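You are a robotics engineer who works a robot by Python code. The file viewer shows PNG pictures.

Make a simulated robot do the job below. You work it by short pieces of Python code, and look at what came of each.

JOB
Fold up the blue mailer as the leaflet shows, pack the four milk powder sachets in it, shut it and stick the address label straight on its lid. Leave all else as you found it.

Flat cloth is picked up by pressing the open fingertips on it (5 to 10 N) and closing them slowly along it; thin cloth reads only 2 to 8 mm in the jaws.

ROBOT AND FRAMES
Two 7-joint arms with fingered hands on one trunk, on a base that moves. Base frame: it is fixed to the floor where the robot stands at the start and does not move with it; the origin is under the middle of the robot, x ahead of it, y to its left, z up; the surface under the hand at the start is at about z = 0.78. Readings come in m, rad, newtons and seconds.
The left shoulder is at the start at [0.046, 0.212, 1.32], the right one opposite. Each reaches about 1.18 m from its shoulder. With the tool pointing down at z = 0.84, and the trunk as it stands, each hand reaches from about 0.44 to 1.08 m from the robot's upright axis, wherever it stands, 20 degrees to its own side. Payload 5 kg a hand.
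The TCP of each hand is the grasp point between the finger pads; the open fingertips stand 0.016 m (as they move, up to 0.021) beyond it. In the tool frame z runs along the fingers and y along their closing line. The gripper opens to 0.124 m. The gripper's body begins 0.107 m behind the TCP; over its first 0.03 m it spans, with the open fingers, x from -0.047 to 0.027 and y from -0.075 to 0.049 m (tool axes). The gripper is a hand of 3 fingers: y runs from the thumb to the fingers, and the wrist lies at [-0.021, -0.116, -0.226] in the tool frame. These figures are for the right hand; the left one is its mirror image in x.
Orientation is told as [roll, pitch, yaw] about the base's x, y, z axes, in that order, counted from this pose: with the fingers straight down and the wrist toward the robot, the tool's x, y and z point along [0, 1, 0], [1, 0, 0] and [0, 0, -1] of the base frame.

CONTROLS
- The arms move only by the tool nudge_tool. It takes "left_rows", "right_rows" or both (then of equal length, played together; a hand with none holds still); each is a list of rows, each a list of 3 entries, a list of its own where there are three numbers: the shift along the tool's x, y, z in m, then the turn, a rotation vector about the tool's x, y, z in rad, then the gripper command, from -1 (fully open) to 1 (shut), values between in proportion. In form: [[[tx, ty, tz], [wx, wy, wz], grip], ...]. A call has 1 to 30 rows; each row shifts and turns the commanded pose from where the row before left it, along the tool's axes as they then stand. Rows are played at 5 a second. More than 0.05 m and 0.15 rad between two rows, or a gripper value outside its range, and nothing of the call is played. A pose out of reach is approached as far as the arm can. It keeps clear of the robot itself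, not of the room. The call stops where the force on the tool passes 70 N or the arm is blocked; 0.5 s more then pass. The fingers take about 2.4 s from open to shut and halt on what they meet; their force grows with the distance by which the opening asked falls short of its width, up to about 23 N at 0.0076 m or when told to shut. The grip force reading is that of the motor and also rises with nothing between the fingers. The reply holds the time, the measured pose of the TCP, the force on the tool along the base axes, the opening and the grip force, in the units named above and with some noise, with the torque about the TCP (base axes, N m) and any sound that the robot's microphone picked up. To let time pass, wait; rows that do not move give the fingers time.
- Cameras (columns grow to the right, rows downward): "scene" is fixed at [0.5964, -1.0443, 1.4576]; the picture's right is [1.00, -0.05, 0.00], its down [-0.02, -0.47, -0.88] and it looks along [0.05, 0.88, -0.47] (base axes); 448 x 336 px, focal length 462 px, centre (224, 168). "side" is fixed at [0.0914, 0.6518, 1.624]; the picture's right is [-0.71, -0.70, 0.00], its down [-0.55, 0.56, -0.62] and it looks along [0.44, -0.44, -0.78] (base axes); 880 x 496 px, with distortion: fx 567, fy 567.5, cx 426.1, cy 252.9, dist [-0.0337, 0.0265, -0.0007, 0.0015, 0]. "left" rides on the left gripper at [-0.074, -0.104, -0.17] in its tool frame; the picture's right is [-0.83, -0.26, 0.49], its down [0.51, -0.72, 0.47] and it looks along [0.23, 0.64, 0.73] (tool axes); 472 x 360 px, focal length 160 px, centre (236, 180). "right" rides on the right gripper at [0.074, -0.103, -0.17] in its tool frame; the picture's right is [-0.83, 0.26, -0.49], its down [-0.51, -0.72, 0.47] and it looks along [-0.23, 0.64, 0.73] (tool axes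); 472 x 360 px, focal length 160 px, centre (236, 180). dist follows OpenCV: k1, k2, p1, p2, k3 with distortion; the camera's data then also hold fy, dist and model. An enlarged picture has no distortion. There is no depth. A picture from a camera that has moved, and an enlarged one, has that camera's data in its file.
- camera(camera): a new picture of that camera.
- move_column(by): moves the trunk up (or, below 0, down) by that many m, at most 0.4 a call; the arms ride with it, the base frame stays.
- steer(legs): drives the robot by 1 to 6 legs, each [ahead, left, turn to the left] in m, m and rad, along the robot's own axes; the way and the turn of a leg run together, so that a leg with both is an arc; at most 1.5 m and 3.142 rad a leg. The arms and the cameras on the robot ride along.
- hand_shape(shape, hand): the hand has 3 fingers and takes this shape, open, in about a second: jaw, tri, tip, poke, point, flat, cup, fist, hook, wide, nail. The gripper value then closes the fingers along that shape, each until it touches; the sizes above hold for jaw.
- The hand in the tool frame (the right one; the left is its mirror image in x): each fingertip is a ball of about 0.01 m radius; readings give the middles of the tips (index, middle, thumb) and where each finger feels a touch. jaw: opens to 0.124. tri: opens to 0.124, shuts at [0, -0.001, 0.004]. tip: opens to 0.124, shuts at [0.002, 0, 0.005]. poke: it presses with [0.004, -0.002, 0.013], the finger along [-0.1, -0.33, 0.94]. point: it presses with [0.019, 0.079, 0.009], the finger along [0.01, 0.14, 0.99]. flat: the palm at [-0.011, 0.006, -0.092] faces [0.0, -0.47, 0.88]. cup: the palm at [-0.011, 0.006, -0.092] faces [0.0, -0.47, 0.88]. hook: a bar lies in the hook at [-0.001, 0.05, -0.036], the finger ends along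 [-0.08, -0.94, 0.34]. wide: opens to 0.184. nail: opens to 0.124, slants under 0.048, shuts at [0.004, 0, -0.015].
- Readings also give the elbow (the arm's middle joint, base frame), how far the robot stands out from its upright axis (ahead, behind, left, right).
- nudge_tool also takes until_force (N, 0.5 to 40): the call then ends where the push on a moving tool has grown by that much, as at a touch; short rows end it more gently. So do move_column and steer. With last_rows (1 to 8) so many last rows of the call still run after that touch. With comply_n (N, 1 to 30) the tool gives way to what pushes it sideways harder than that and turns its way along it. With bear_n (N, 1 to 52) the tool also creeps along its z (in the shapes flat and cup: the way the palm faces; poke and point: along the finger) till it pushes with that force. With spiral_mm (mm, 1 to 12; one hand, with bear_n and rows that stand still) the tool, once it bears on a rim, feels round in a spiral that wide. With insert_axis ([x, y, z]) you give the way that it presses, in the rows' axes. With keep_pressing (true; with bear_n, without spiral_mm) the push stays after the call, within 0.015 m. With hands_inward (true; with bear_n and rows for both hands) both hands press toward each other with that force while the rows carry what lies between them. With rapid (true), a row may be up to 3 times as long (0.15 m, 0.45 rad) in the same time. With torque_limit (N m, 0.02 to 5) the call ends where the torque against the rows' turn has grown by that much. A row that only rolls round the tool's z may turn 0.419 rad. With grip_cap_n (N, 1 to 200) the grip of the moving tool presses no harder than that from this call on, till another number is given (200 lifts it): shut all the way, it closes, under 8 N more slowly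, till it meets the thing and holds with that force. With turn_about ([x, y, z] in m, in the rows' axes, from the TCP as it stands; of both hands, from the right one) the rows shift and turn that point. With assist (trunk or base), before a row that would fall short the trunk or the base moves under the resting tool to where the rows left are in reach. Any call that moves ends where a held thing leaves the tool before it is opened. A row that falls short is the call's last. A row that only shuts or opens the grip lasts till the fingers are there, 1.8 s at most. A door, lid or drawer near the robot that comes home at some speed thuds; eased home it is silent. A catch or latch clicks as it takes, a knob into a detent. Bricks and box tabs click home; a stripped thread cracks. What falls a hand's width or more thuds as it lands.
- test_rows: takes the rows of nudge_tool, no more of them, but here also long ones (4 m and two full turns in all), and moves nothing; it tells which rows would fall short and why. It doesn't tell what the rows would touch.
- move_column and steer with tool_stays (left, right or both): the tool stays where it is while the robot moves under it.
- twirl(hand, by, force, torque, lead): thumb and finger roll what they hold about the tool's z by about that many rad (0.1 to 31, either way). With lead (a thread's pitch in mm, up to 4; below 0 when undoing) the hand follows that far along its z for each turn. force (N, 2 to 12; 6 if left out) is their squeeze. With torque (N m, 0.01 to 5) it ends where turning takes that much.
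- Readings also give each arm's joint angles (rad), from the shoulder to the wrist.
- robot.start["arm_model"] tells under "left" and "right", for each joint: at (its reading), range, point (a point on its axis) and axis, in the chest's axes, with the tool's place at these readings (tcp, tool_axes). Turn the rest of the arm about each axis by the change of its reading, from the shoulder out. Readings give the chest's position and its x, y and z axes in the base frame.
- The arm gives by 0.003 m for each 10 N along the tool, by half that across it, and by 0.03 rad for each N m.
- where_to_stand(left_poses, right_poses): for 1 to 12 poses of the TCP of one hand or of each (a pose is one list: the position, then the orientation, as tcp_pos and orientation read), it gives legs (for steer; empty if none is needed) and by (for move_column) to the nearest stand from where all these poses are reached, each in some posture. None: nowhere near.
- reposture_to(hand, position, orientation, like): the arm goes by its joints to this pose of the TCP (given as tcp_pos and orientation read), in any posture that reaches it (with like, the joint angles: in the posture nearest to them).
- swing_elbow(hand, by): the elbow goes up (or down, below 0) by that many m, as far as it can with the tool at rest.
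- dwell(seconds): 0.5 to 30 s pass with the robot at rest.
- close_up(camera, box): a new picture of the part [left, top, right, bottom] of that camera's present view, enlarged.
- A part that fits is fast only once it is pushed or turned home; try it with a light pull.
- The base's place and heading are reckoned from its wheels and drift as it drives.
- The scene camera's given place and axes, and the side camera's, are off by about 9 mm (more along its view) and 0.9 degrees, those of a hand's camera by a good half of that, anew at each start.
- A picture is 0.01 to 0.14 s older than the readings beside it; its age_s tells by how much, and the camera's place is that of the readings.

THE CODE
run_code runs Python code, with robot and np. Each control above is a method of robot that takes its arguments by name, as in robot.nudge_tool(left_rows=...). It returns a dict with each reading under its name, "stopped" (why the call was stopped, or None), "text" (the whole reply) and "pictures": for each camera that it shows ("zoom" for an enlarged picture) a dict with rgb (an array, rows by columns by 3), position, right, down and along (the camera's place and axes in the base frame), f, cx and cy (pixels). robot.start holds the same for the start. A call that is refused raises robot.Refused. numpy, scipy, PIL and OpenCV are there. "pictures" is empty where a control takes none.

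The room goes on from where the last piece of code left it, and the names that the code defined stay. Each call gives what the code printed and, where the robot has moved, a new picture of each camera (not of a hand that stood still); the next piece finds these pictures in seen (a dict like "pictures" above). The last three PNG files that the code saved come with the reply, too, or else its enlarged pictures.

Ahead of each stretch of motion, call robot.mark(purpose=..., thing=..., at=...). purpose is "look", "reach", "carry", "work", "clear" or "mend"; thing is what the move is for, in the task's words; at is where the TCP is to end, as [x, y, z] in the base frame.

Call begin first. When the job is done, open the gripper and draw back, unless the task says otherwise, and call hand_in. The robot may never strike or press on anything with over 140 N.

Request:
begin()

```text
The code runs in /workdir/runs/start0.
clock: 0.0
left_tcp_pos: [0.3918, 0.456, 1.0141]
left_orientation: [0.001, 0.001, 0.0]
left_ft_force: [0.2, -0.5, 0.6]
left_wrist_torque: [0.0, 0.02, -0.02]
left_width: 0.1236
left_finger_force: 0.1
left_shape: jaw
left_fingertips: [[-0.0082, 0.0707, 0.0042], [0.0167, 0.0709, 0.0053], [0.0003, -0.072, 0.0014]]
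left_joint angles: [-0.141, 0.698, 0.75, 2.499, 0.96, -1.567, 0.204]
left_elbow: [-0.0869, 0.536, 0.9954]
right_tcp_pos: [0.6453, -0.0123, 1.0491]
right_orientation: [-0.001, -0.001, -0.001]
right_ft_force: [0.7, -0.4, -0.7]
right_wrist_torque: [-0.01, -0.04, 0.01]
right_width: 0.1237
right_finger_force: 0.0
right_shape: jaw
right_fingertips: [[0.0095, 0.0709, 0.0036], [-0.0159, 0.0721, 0.0051], [-0.0008, -0.0717, 0.002]]
right_joint angles: [1.063, 0.326, -0.712, 2.11, 0.33, -1.946, 0.845]
right_elbow: [0.3761, -0.3443, 0.9987]
trunk travel left (down, up): [-0.506, 0.058]
robot x, y, heading: [-0.0039, -0.0013, 0.002]
stands out: [0.741, 0.26, 0.63, 0.43]
chest position: [0.0269, -0.0001, 1.3258]
chest axes: [[0.9476, 0.0, -0.3195], [0.0, 1.0, 0.0], [0.3195, 0.0, 0.9476]]
at 0 s; pictures: scene, right, left, side
```

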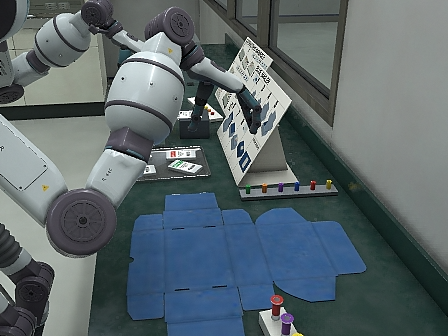

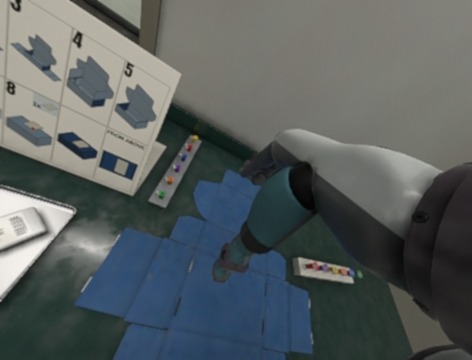

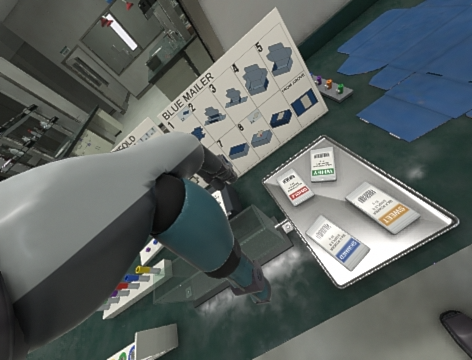

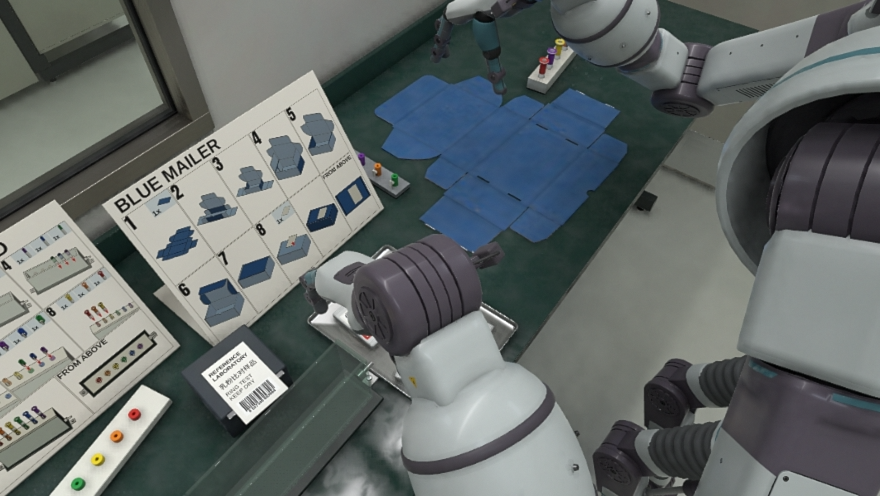

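```python
from PIL import Image
import cv2, os
print(robot.start.keys())
for k,v in robot.start['pictures'].items():
    print(k,{a:(b if a!='rgb' else b.shape) for a,b in v.items()})
def save(p,name,scale=1):
    im=Image.fromarray(p['rgb'] if isinstance(p,dict) else p)
    if scale!=1: im=im.resize((int(im.width*scale),int(im.height*scale)),Image.LANCZOS)
    im.save(name)
r=robot.close_up(camera='side',box=[100,60,400,360]); print(r['pictures']['zoom']['rgb'].shape); save(r['pictures']['zoom'],'a.png')
r=robot.close_up(camera='side',box=[350,50,650,275]); save(r['pictures']['zoom'],'b.png')
r=robot.close_up(camera='scene',box=[110,170,380,336]); save(r['pictures']['zoom'],'c.png')
print(r['text'])
```

```text
dict_keys(['stopped', 'text', 'clock', 'left_tcp_pos', 'left_orientation', 'left_ft_force', 'left_wrist_torque', 'left_width', 'left_finger_force', 'left_shape', 'left_fingertips', 'left_joint angles', 'left_elbow', 'right_tcp_pos', 'right_orientation', 'right_ft_force', 'right_wrist_torque', 'right_width', 'right_finger_force', 'right_shape', 'right_fingertips', 'right_joint angles', 'right_elbow', 'trunk travel left (down, up)', 'robot x, y, heading', 'stands out', 'chest position', 'chest axes', 'pictures', 'arm_model'])
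scene {'position': array([ 0.5964, -1.0443,  1.4576]), 'right': array([ 0.9987, -0.0514,  0.    ]), 'down': array([-0.0244, -0.4729, -0.8808]), 'along': array([ 0.0453,  0.8796, -0.4735]), 'f': 461.6, 'cx': 224.0, 'cy': 168.0, 'age_s': 0.077, 'rgb': (336, 448, 3)}
right {'position': array([0.5423, 0.0619, 1.2187]), 'right': array([ 0.2628, -0.8303,  0.4915]), 'down': array([-0.7215, -0.5073, -0.4711]), 'along': array([ 0.6405, -0.2308, -0.7324]), 'f': 159.9, 'cx': 236.0, 'cy': 180.0, 'age_s': 0.05, 'rgb': (360, 472, 3)}
left {'position': array([0.2878, 0.3825, 1.1844]), 'right': array([-0.262 , -0.8307, -0.4913]), 'down': array([-0.7221,  0.5064, -0.4713]), 'along': array([ 0.6403,  0.2313, -0.7325]), 'f': 159.9, 'cx': 236.0, 'cy': 180.0, 'age_s': 0.027, 'rgb': (360, 472, 3)}
side {'position': array([0.0914, 0.6518, 1.624 ]), 'right': array([-0.7122, -0.702 ,  0.    ]), 'down': array([-0.5487,  0.5567, -0.6237]), 'along': array([ 0.4378, -0.4442, -0.7817]), 'f': 567.0, 'cx': 426.1, 'cy': 252.9, 'fy': 567.5, 'dist': array([-0.0337,  0.0265, -0.0007,  0.0015,  0.    ]), 'model': 'radial', 'age_s': 0.096, 'rgb': (496, 880, 3)}
(497, 880, 3)
1.66 times; it has an f, cx and cy of its own
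at 0 s; pictures: a.png, b.png, c.png
```

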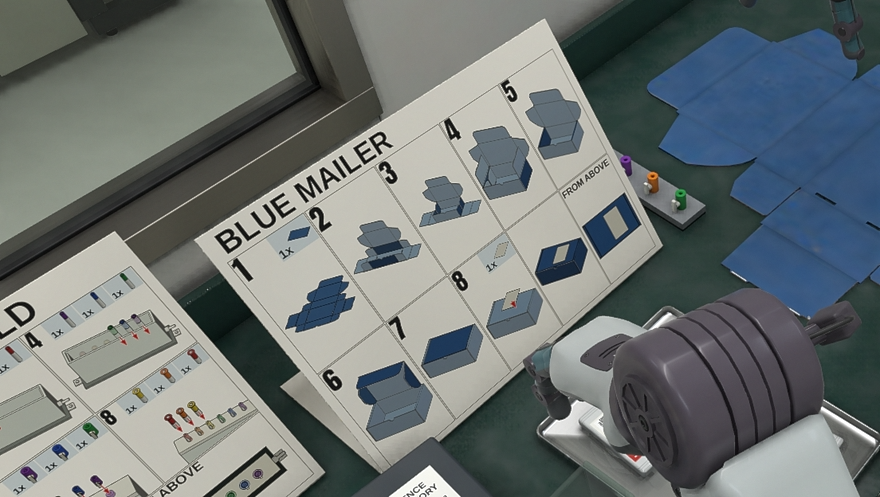

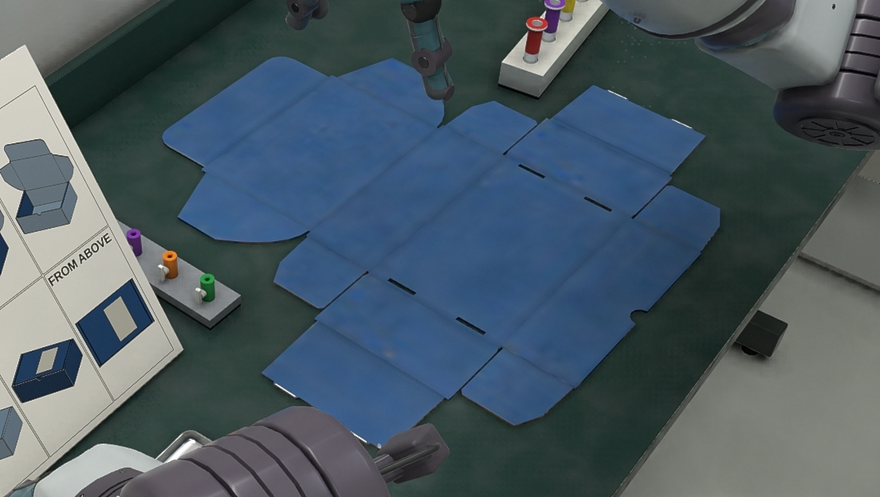

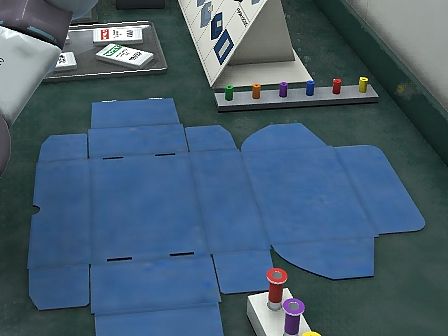

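```python
r=robot.close_up(camera='side',box=[145,160,265,270]); save(r['pictures']['zoom'],'a.png');print(r['text'])
r=robot.close_up(camera='side',box=[225,100,350,210]); save(r['pictures']['zoom'],'b.png')
r=robot.close_up(camera='side',box=[185,215,325,335]); save(r['pictures']['zoom'],'c.png')
```

```text
4.48 times; it has an f, cx and cy of its own
at 0 s; pictures: a.png, b.png, c.png
```

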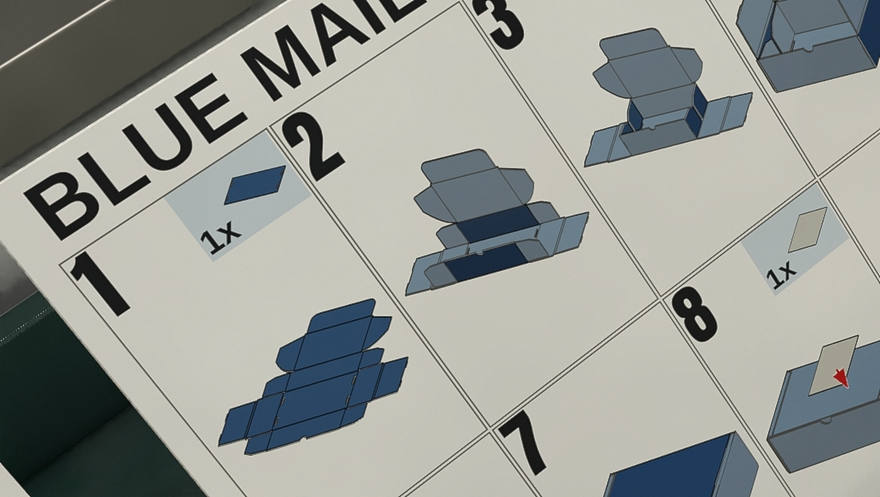

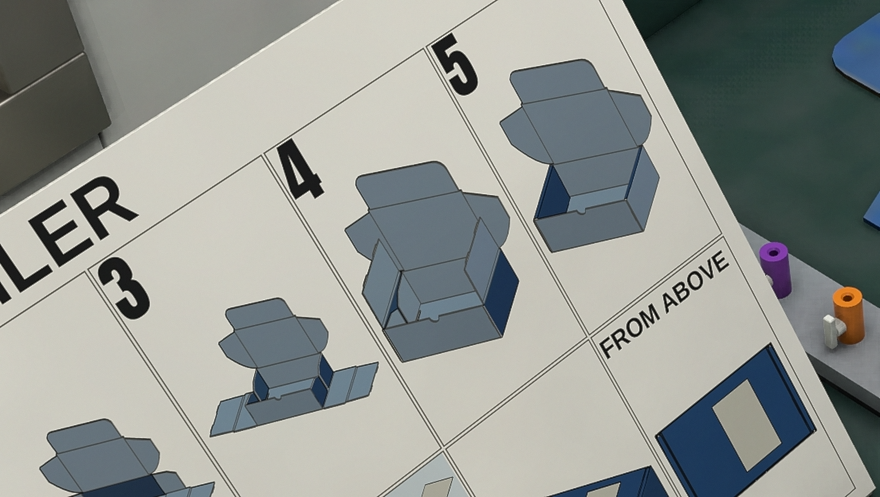

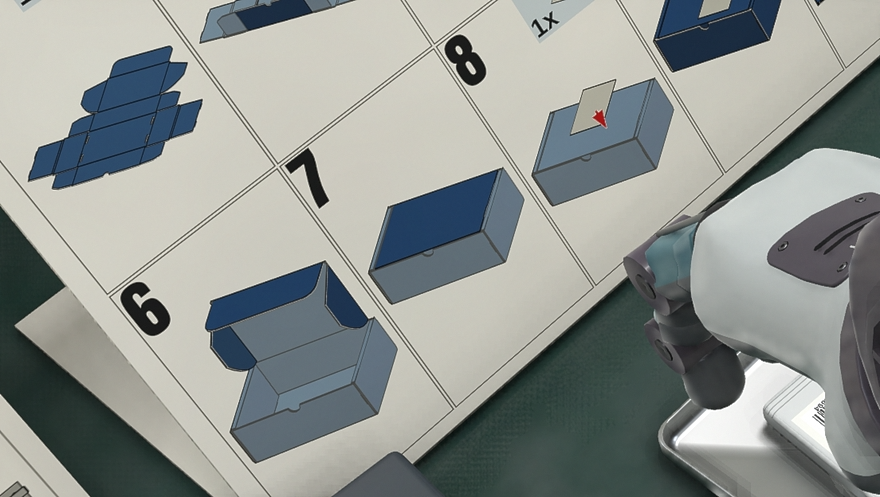

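```python
def proj(p,X):
    X=np.asarray(X,float); d=X-p['position']
    x=d@p['right']; y=d@p['down']; z=d@p['along']
    x=x/z;y=y/z
    if 'dist' in p and p.get('dist') is not None:
        k1,k2,p1,p2,k3=p['dist']; r2=x*x+y*y
        s=1+k1*r2+k2*r2*r2+k3*r2**3
        x,y=x*s+2*p1*x*y+p2*(r2+2*x*x), y*s+p1*(r2+2*y*y)+2*p2*x*y
    return np.stack([p['cx']+p['f']*x,p['cy']+p.get('fy',p['f'])*y],-1)
def ray(p,u,v):
    x=(u-p['cx'])/p['f'];y=(v-p['cy'])/p.get('fy',p['f'])
    if p.get('dist') is not None:
        pt=cv2.undistortPoints(np.array([[[x,y]]],float),np.eye(3),np.array(p['dist']))[0,0]; x,y=pt
    d=p['along']+x*p['right']+y*p['down']; return d/np.linalg.norm(d)
def hit(p,u,v,z=0.78):
    d=ray(p,u,v); t=(z-p['position'][2])/d[2]; return p['position']+t*d
def ortho(p,xr,yr,z=0.78,res=0.001,grid=0.05):
    # up = +x, left = +y
    xs=np.arange(xr[1],xr[0],-res); ys=np.arange(yr[1],yr[0],-res)
    X,Y=np.meshgrid(xs,ys,indexing='ij')
    P=np.stack([X,Y,np.full_like(X,z)],-1)
    uv=(proj(p,P)-0.5).astype(np.float32)
    im=cv2.remap(p['rgb'],uv[...,0],uv[...,1],cv2.INTER_CUBIC)
    im=np.ascontiguousarray(im)
    if grid:
        for x in np.arange(np.ceil(xr[0]/grid)*grid,xr[1],grid):
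            i=int(round((xr[1]-x)/res)); cv2.line(im,(0,i),(12,i),(255,255,0),1); cv2.putText(im,f'{x:.2f}',(14,i+4),0,0.4,(255,255,0),1)
            for y in np.arange(np.ceil(yr[0]/grid)*grid,yr[1],grid):
                j=int(round((yr[1]-y)/res)); cv2.circle(im,(j,i),1,(255,255,0),-1)
        for y in np.arange(np.ceil(yr[0]/grid)*grid,yr[1],grid):
            j=int(round((yr[1]-y)/res)); cv2.line(im,(j,0),(j,12),(255,255,0),1); cv2.putText(im,f'{y:.2f}',(j-16,24),0,0.35,(255,255,0),1)
    return im
zs=robot.close_up(camera='side',box=[350,50,650,275])['pictures']['zoom']
zc=robot.close_up(camera='scene',box=[110,170,380,336])['pictures']['zoom']
print({a:b for a,b in zs.items() if a!='rgb'})
save(ortho(zs,(0.35,1.05),(-0.45,0.25),res=0.0008),'a.png')
save(ortho(zc,(0.35,1.05),(-0.45,0.25),res=0.0008),'b.png')
save(ortho(robot.start['pictures']['side'],(0.2,1.2),(-0.6,0.9),res=0.0015,grid=0.1),'c.png')
```

```text
{'position': array([0.0914, 0.6518, 1.624 ]), 'right': array([-0.7122, -0.702 ,  0.    ]), 'down': array([-0.5487,  0.5567, -0.6237]), 'along': array([ 0.4378, -0.4442, -0.7817]), 'f': 1248.0, 'cx': 276.5, 'cy': 448.4, 'age_s': 0.096}
at 0 s; pictures: a.png, b.png, c.png
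```

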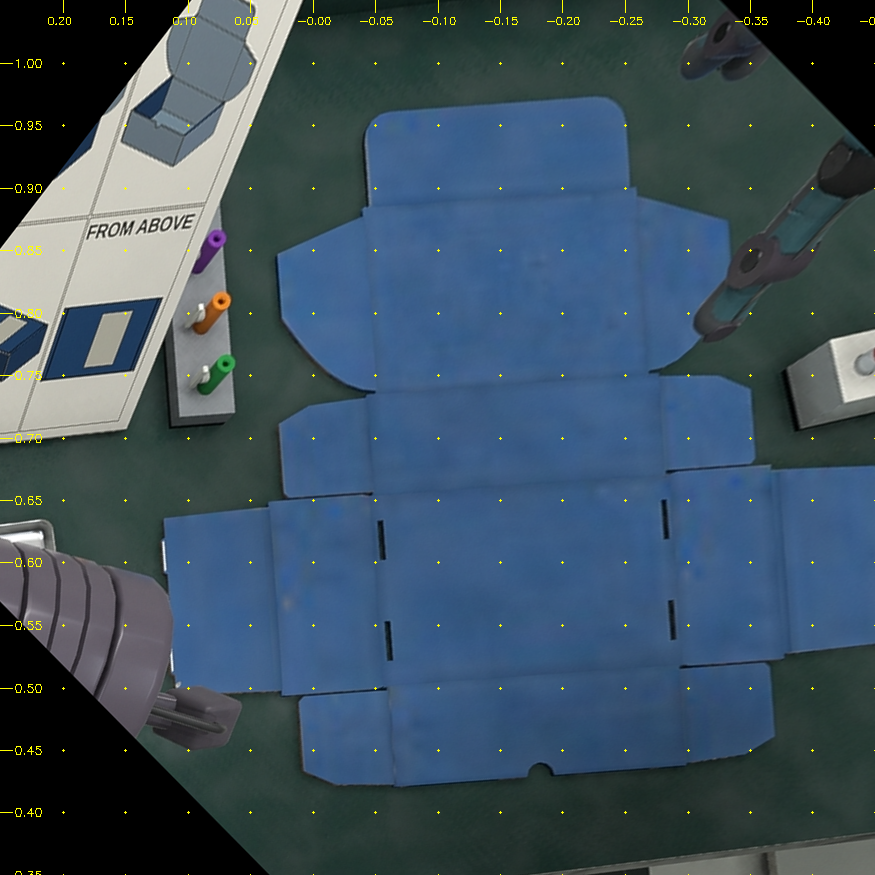

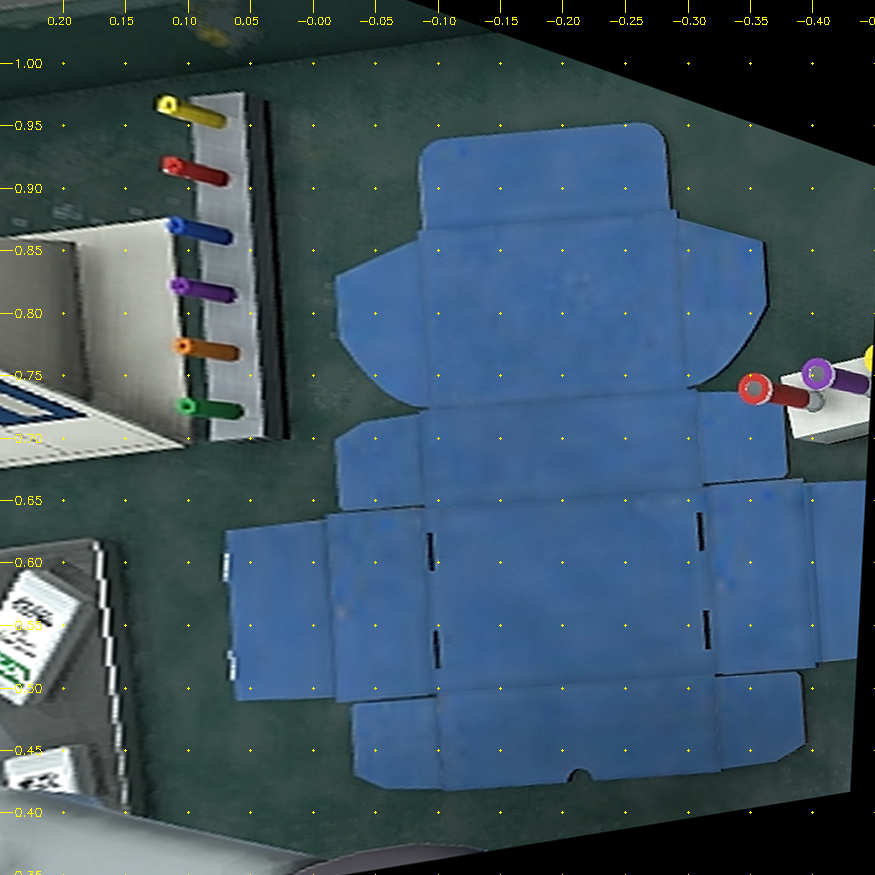

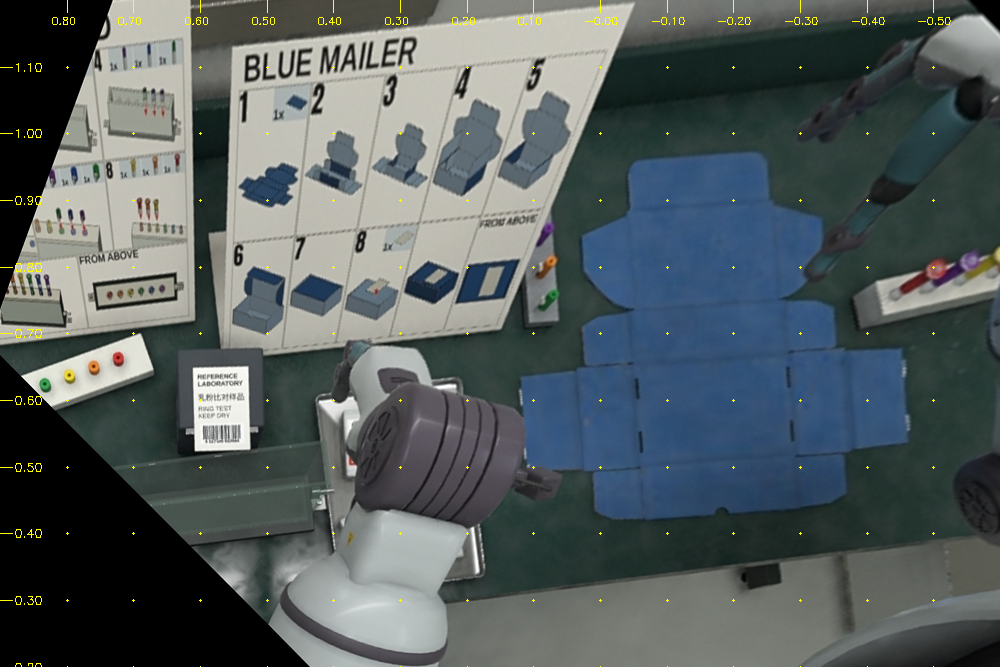

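```python
zr=robot.close_up(camera='right',box=[60,160,330,360])['pictures']['zoom']
zl=robot.close_up(camera='left',box=[250,0,472,170])['pictures']['zoom']
print(zr['rgb'].shape,{a:b for a,b in zr.items() if a!='rgb'})
save(ortho(zr,(0.35,1.05),(-0.5,0.25),res=0.0008),'a.png')
save(ortho(zl,(0.35,1.05),(-0.5,0.25),res=0.0008),'b.png')
zl2=robot.close_up(camera='left',box=[255,130,465,295])['pictures']['zoom']
save(zl2,'c.png',2)
```

```text
(360, 472, 3) {'position': array([0.5423, 0.0619, 1.2187]), 'right': array([ 0.2628, -0.8303,  0.4915]), 'down': array([-0.7215, -0.5073, -0.4711]), 'along': array([ 0.6405, -0.2308, -0.7324]), 'f': 279.5, 'cx': 307.7, 'cy': 45.3, 'age_s': 0.05}
at 0 s; pictures: a.png, b.png, c.png
```

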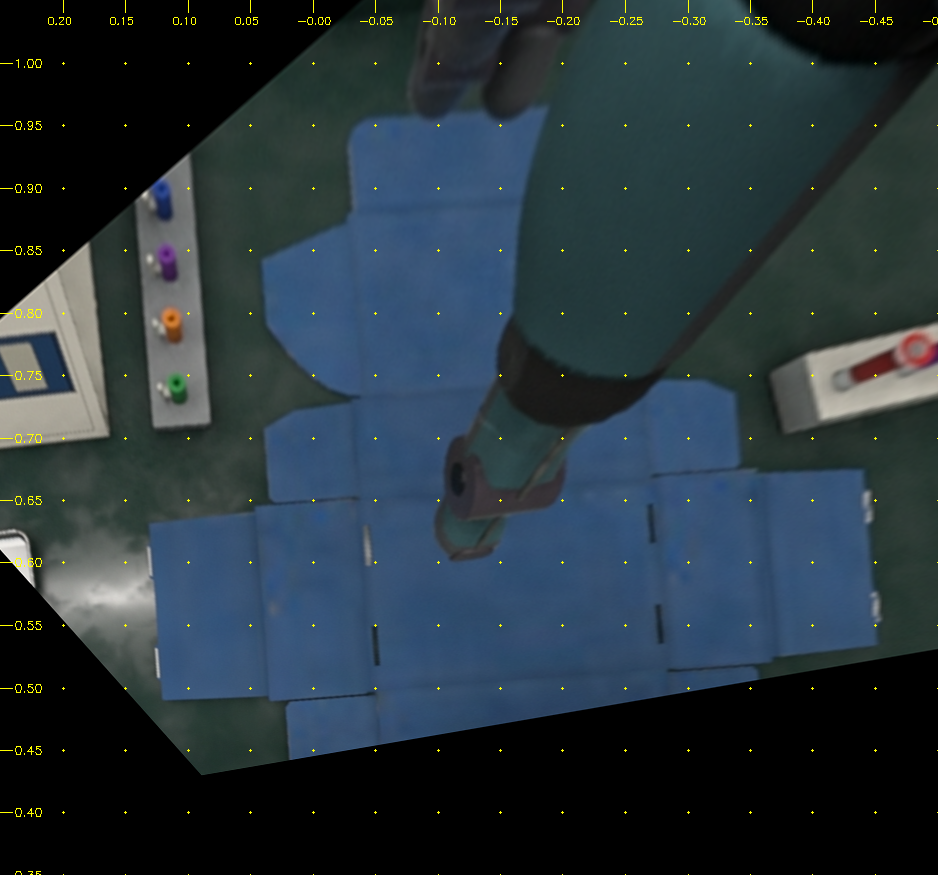

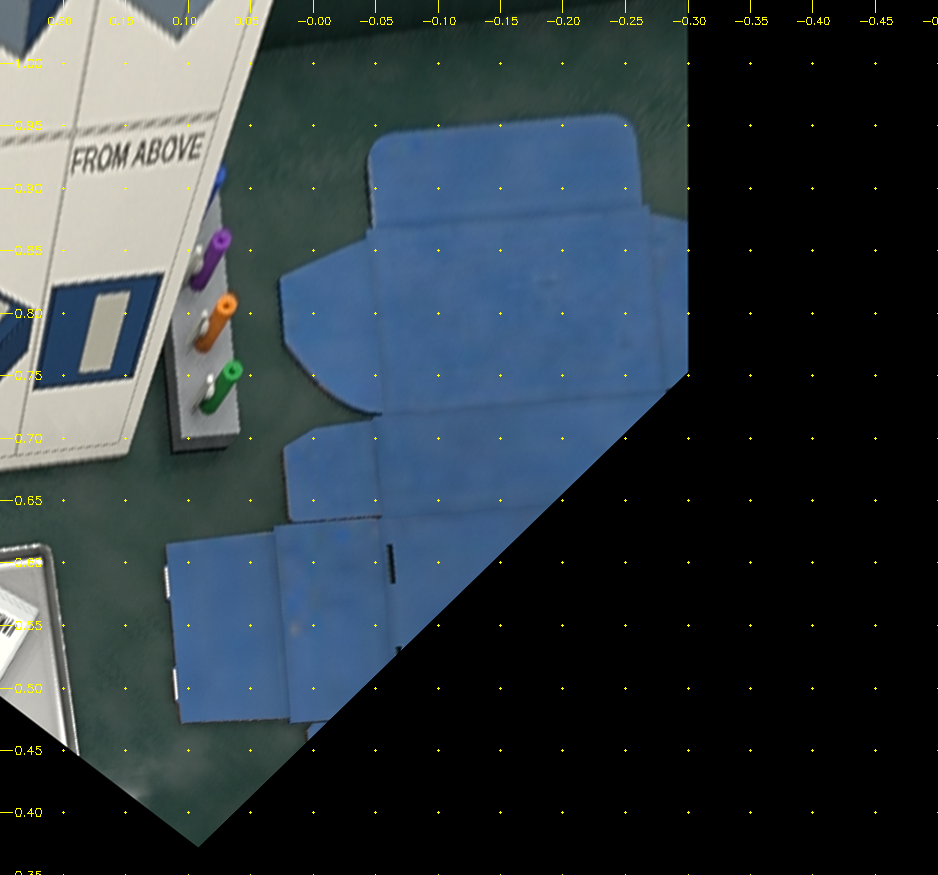

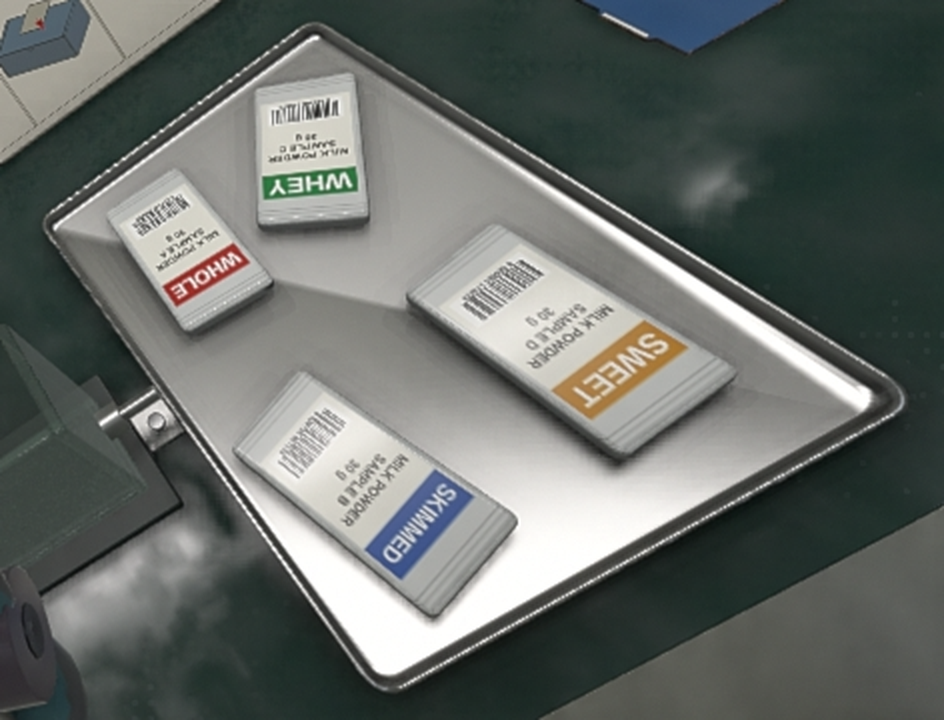

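```python
r=robot.close_up(camera='scene',box=[120,235,220,335]); save(r['pictures']['zoom'],'a.png',2)
r=robot.close_up(camera='scene',box=[265,225,375,315]); save(r['pictures']['zoom'],'b.png',2)
r=robot.close_up(camera='side',box=[410,170,560,253]); save(r['pictures']['zoom'],'c.png',1.3)
```

```text
at 0 s; pictures: a.png, b.png, c.png
```

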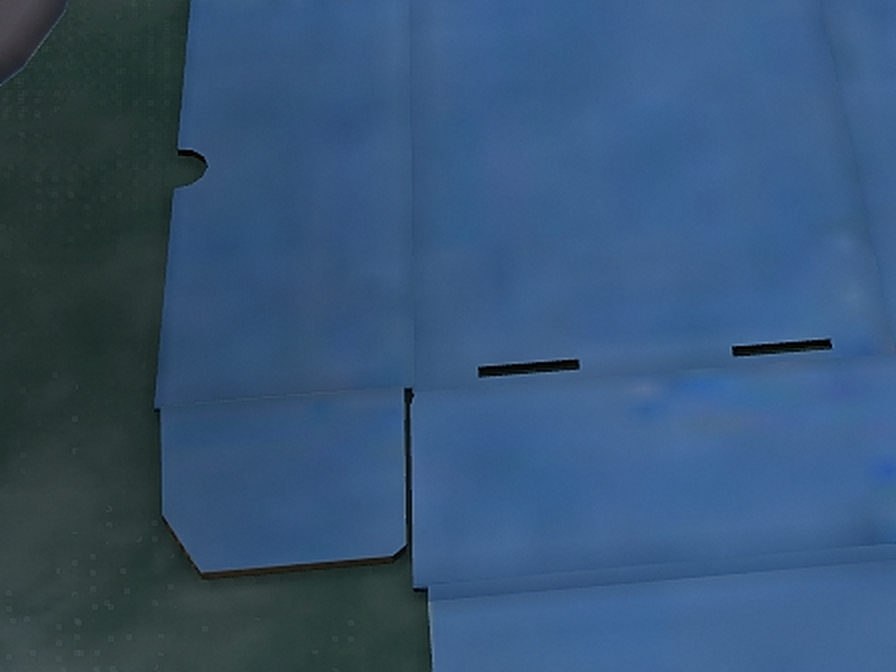

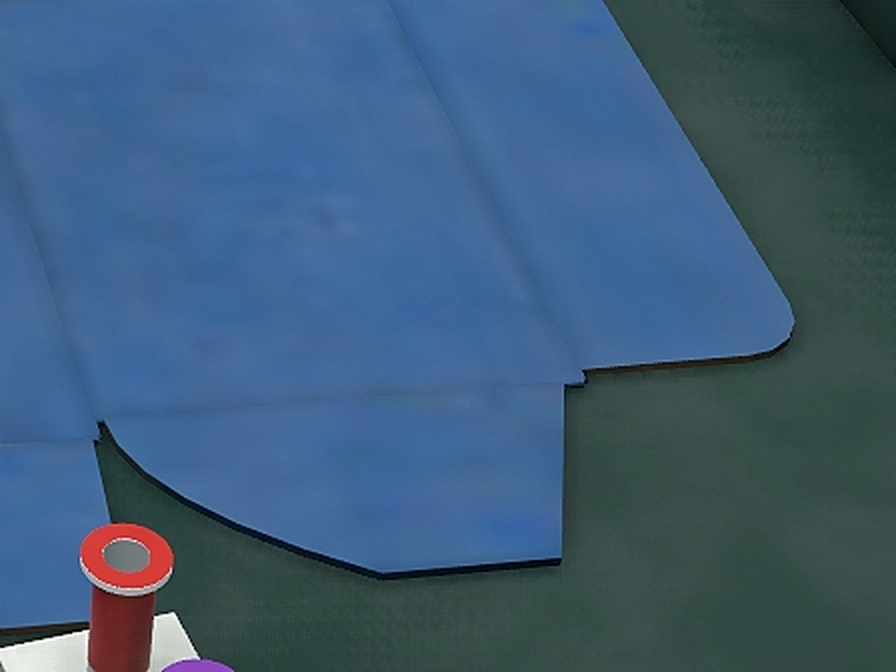

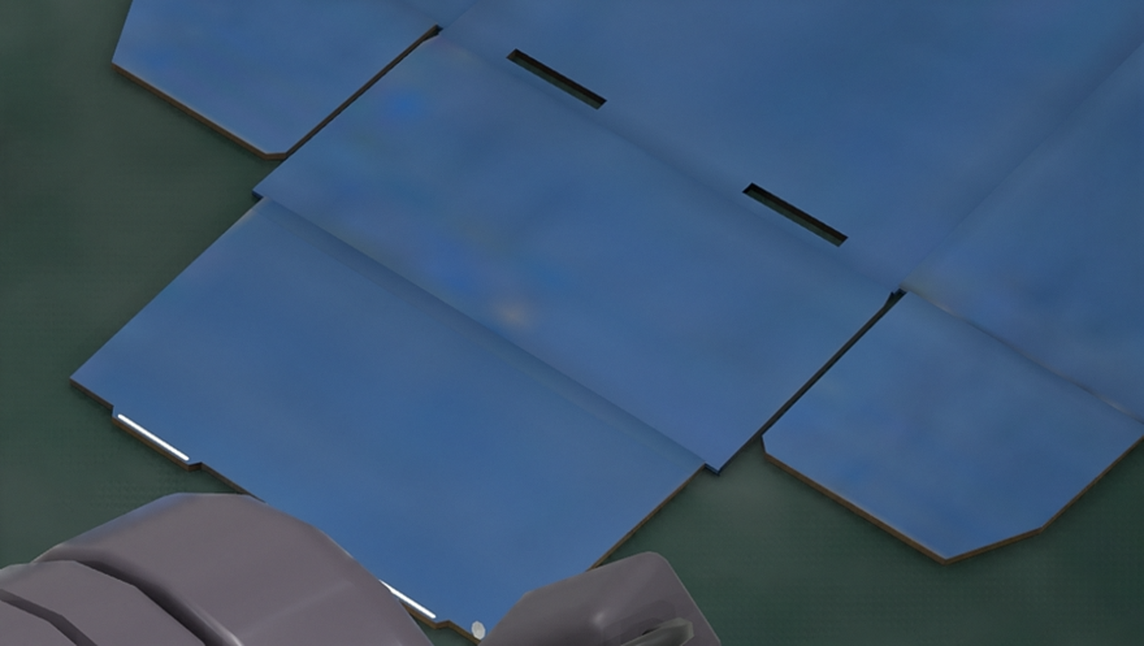

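```python
r=robot.close_up(camera='side',box=[170,320,330,440]); save(r['pictures']['zoom'],'a.png',1.3)
r=robot.close_up(camera='scene',box=[150,85,240,150]); save(r['pictures']['zoom'],'b.png',2)
r=robot.close_up(camera='side',box=[365,70,512,165]); save(r['pictures']['zoom'],'c.png',1.3)
print(robot.start['arm_model'])
```

```text
{'left': {'at': [-0.1405, 0.69796, 0.74997, 2.50001, 0.96063, -1.56661, 0.20368], 'range': [[-1.15192, 2.96706], [-0.40143, 2.56563], [-2.56563, 2.56563], [0.03491, 2.51327], [-2.86234, 2.86234], [-2.00713, 2.00713], [-3.00197, 3.00197]], 'point': [[0.02, 0.128, 0.0], [0.02, 0.2117, 0.0], [0.0046, 0.304, -0.1089], [-0.0031, 0.5379, -0.351], [0.0958, 0.5382, -0.2439], [0.2628, 0.4774, -0.0019], [0.3082, 0.4774, -0.0329]], 'axis': [[0.0, -1.0, 0.0], [0.9901, 0.0, -0.14], [0.1073, -0.6426, 0.7586], [0.6091, -0.5606, -0.561], [-0.5563, 0.2022, -0.806], [-0.1143, -0.9793, -0.1668], [-0.8254, 0.0002, 0.5645]], 'slides': [False, False, False, False, False, False, False], 'tcp': [0.4446, 0.456, -0.1786], 'tool_axes': [[0.0002, 1.0, -0.0001], [0.9476, -0.0001, 0.3195], [0.3195, -0.0002, -0.9476]]}, 'right': {'at': [1.06203, 0.32603, -0.71262, 2.11098, 0.32934, -1.94569, 0.84491], 'range': [[-1.15192, 2.96706], [-0.40143, 2.56563], [-2.56563, 2.56563], [0.03491, 2.51327], [-2.86234, 2.86234], [-2.00713, 2.00713], [-3.00197, 3.00197]], 'point': [[0.02, -0.1279, 0.0], [0.02, -0.2117, 0.0], [0.1387, -0.2577, -0.0662], [0.4356, -0.3427, -0.2007], [0.478, -0.2428, -0.1033], [0.4922, -0.0338, 0.1119], [0.5376, -0.0339, 0.0808]], 'axis': [[0.0, -1.0, 0.0], [-0.4871, 0.0, -0.8734], [0.8273, -0.3203, -0.4614], [0.1068, -0.7168, 0.689], [0.0475, 0.6959, 0.7166], [0.4223, -0.6641, 0.617], [0.825, -0.0004, -0.5651]], 'slides': [False, False, False, False, False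, False, False], 'tcp': [0.6739, -0.0126, -0.065], 'tool_axes': [[0.0006, 1.0, 0.0002], [0.9478, -0.0006, 0.3188], [0.3188, 0.0, -0.9478]]}}
at 0 s; pictures: a.png, b.png, c.png
```

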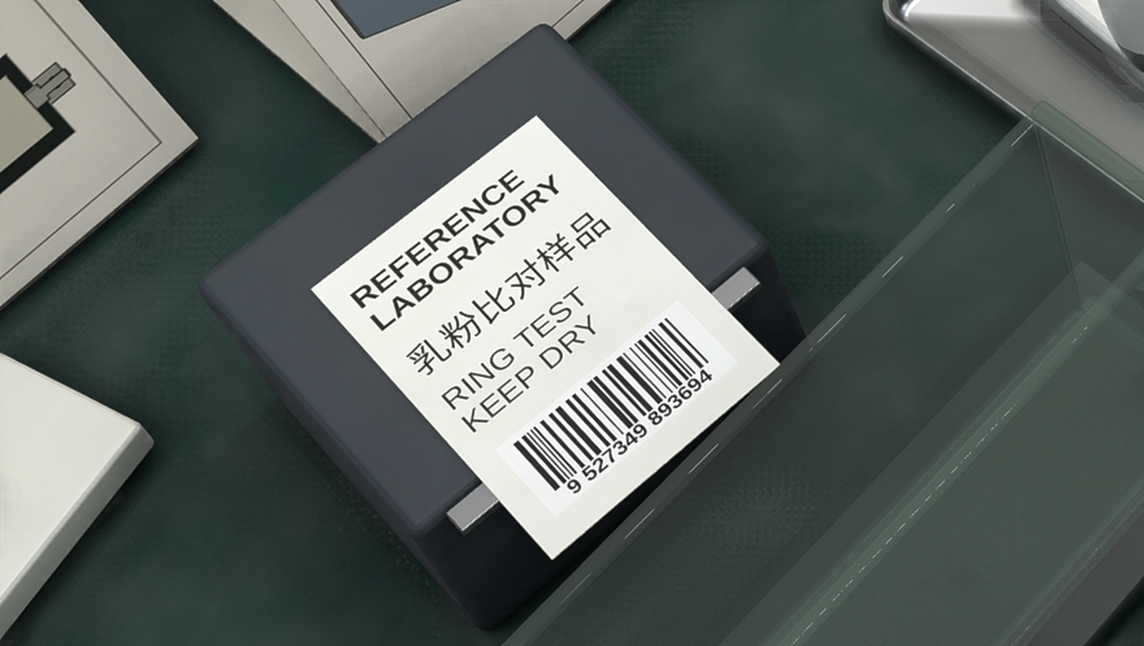

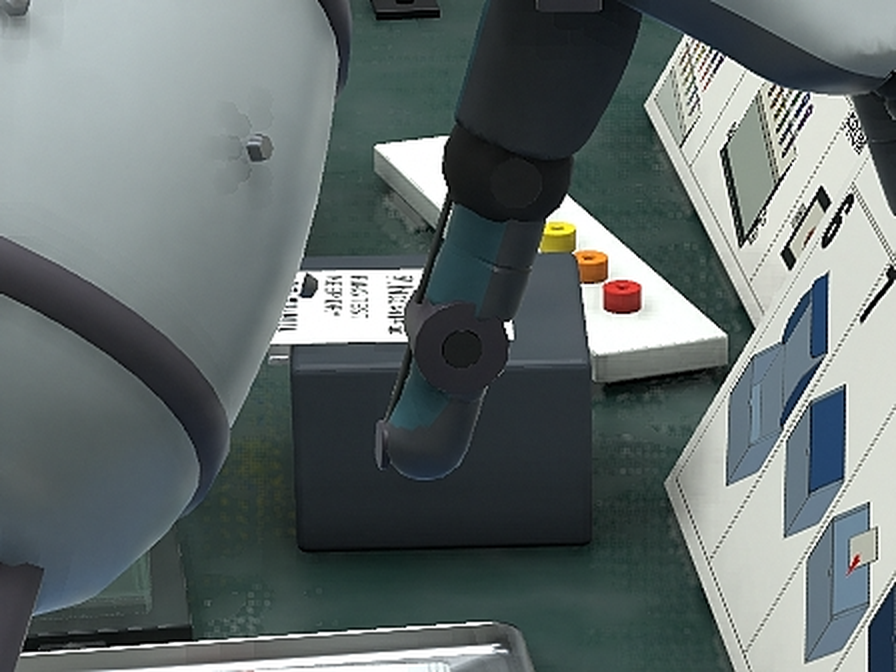

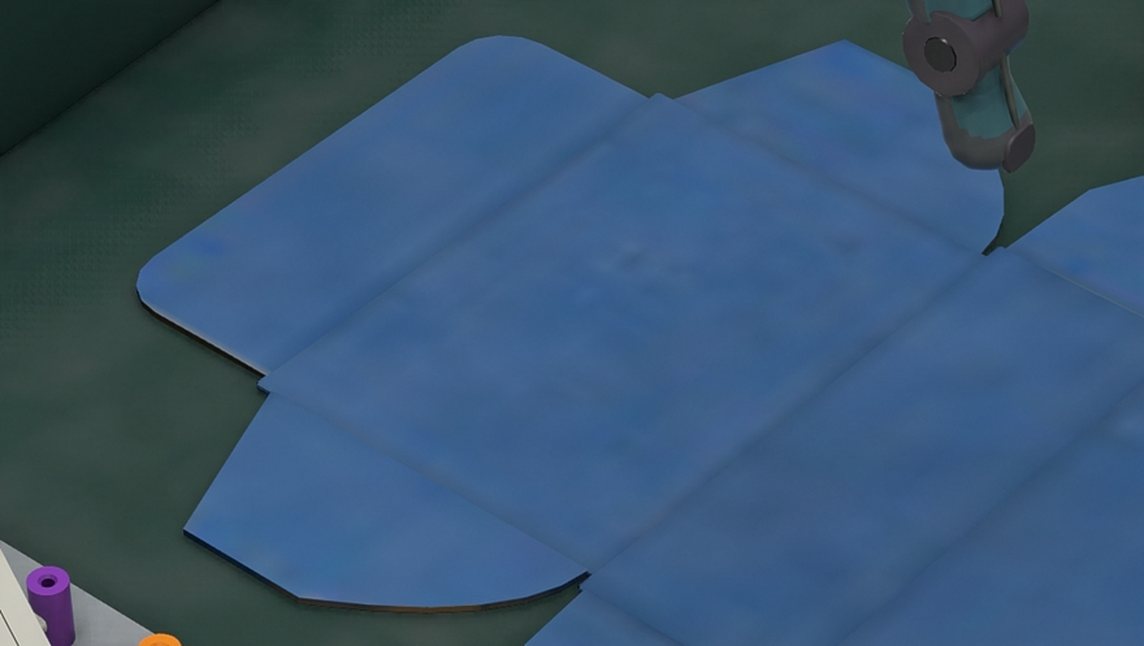

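```python
from scipy.spatial.transform import Rotation as Rot
from scipy.optimize import least_squares
cams={'side':zs,'scene':zc,'right':zr,'left':zl}
feat={
'A':dict(side=(381,540),scene=(430,552),right=(367,545),left=(391,564)),
'B':dict(side=(388,641),scene=(436,649),right=(376,646)),
'C':dict(side=(665,519),scene=(700,531),right=(651,523)),
'D':dict(side=(672,620),scene=(707,629),right=(660,623)),
'E':dict(side=(164,518),scene=(227,531),right=(149,523),left=(167,544)),
'F':dict(scene=(237,700),right=(163,699),left=(182,722)),
'G':dict(side=(277,255),scene=(336,276),right=(262,259),left=(280,277)),
'H':dict(side=(363,208),scene=(417,231),right=(348,213),left=(367,230)),
'I':dict(side=(636,187),scene=(677,210),left=(649,205)),
'J':dict(side=(728,221),scene=(764,241)),
'K':dict(side=(396,786),scene=(445,790)),
'L':dict(side=(686,765),scene=(721,771)),
'M':dict(side=(770,465),scene=(803,479),right=(757,469)),
'N':dict(side=(269,502),scene=(327,515),right=(255,507),left=(274,526)),
'O':dict(side=(282,695),scene=(337,702),right=(270,701),left=(290,723)),
}
obs=[]
for n,d in feat.items():
    for c,(j,i) in d.items():
        obs.append((n,c,proj(cams[c],[1.05-i*0.0008,0.25-j*0.0008,0.78])))
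def adj(p,d):
    q=dict(p); R=Rot.from_rotvec(d[3:6]).as_matrix()
    q['position']=p['position']+d[:3]
    for k in('right','down','along'): q[k]=R@p[k]
    return q
names=list(feat); cn=list(cams)
def res(v):
    out=[]
    z=v[24]; P=v[25:].reshape(-1,2)
    for k,c in enumerate(cn):
        s=1 if c in('side','scene') else 0.55
        out+=list(v[6*k:6*k+3]/(0.006*s))+list(v[6*k+3:6*k+6]/(0.009*s))
    out.append((z-0.783)/0.02)
    for n,c,uv in obs:
        k=cn.index(c); q=adj(cams[c],v[6*k:6*k+6])
        out+=list((hit(q,*uv,z)[:2]-P[names.index(n)])/0.001)
    return np.array(out)
v0=np.r_[np.zeros(24),0.783,np.tile([0.6,-0.1],len(names))]
s=least_squares(res,v0); v=s.x
print(s.cost,v[24]); 
for k,c in enumerate(cn): print(c,v[6*k:6*k+6].round(4))
for n,p in zip(names,v[25:].reshape(-1,2)): print(n,p.round(4))
C=np.linalg.inv(s.jac.T@s.jac); print(np.sqrt(np.diag(C))[24:29])
```

```text
21.650705024242342 0.7825148082685895
side [-0.0101  0.0052  0.0023 -0.0026  0.0043  0.0035]
scene [-0.0014  0.0033  0.0034  0.0198 -0.0067  0.0063]
right [-0.0064 -0.0036  0.0012 -0.004   0.0033  0.0012]
left [ 0.0098  0.0011 -0.0029  0.0076 -0.0052  0.002 ]
A [ 0.6061 -0.0491]
B [ 0.5258 -0.0554]
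C [ 0.6243 -0.2761]
D [ 0.544 -0.283]
E [0.6228 0.1249]
F [0.4825 0.1137]
G [0.8335 0.0356]
H [ 0.8707 -0.0328]
I [ 0.8884 -0.2521]
J [ 0.8622 -0.3256]
K [ 0.4101 -0.0635]
L [ 0.4281 -0.2956]
M [ 0.6675 -0.3609]
N [0.6362 0.0405]
O [0.4816 0.0288]
[0.00314064 0.00260658 0.00246906 0.00251863 0.00246439]
at 0 s; pictures: none, as the robot has not moved
```

```python
CAL={c:v[6*k:6*k+6].copy() for k,c in enumerate(cn)}
def Rtool(o):
    R0=np.array([[0,1,0],[1,0,0],[0,0,-1.]]).T
    return Rot.from_euler('xyz',o).as_matrix()@R0
# hand camera corrections kept in the camera's own axes
def camR(p): return np.stack([p['right'],p['down'],p['along']],1)
HC={c:np.r_[camR(cams[c]).T@CAL[c][:3],camR(cams[c]).T@CAL[c][3:]] for c in('left','right')}
def fix(p,c):
    if c in('side','scene'): return adj(p,CAL[c])
    R=camR(p); return adj(p,np.r_[R@HC[c][:3],R@HC[c][3:]])
def zoom(c,box): return fix(robot.close_up(camera=c,box=[float(b) for b in box])['pictures']['zoom'],c)
def orthoF(p,O,th,xr,yr,z,res=0.0005,grid=0.02):
    xs=np.arange(xr[1],xr[0],-res); ys=np.arange(yr[1],yr[0],-res)
    X,Y=np.meshgrid(xs,ys,indexing='ij'); c,s_=np.cos(th),np.sin(th)
    P=np.stack([O[0]+c*X-s_*Y,O[1]+s_*X+c*Y,np.full_like(X,z)],-1)
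    uv=(proj(p,P)-0.5).astype(np.float32)
    im=np.ascontiguousarray(cv2.remap(p['rgb'],uv[...,0],uv[...,1],cv2.INTER_CUBIC))
    for x in np.arange(np.ceil(xr[0]/grid)*grid,xr[1],grid):
        i=int(round((xr[1]-x)/res)); cv2.putText(im,f'{x*1000:.0f}',(2,i+4),0,0.35,(255,255,0),1)
        for y in np.arange(np.ceil(yr[0]/grid)*grid,yr[1],grid):
            j=int(round((yr[1]-y)/res)); im[min(i,im.shape[0]-1),min(j,im.shape[1]-1)]=(255,255,0)
    for y in np.arange(np.ceil(yr[0]/grid)*grid,yr[1],grid):
        j=int(round((yr[1]-y)/res)); cv2.putText(im,f'{y*1000:.0f}',(j-12,12),0,0.35,(255,255,0),1)
    return im
O=np.array([0.575,-0.166]); th=np.radians(4.6)
save(orthoF(fix(zs,'side'),O,th,(-0.18,0.40),(-0.31,0.31),0.7825,res=0.0005),'a.png')
sd=fix(robot.start['pictures']['side'],'side'); sc=fix(robot.start['pictures']['scene'],'scene')
save(ortho(sd,(0.2,1.2),(-0.8,0.9),res=0.0015,grid=0.1),'b.png')
save(ortho(fix(robot.start['pictures']['left'],'left'),(0.2,1.0),(0.0,0.9),res=0.001,grid=0.05),'c.png')
```

```text
at 0 s; pictures: a.png, b.png, c.png
```

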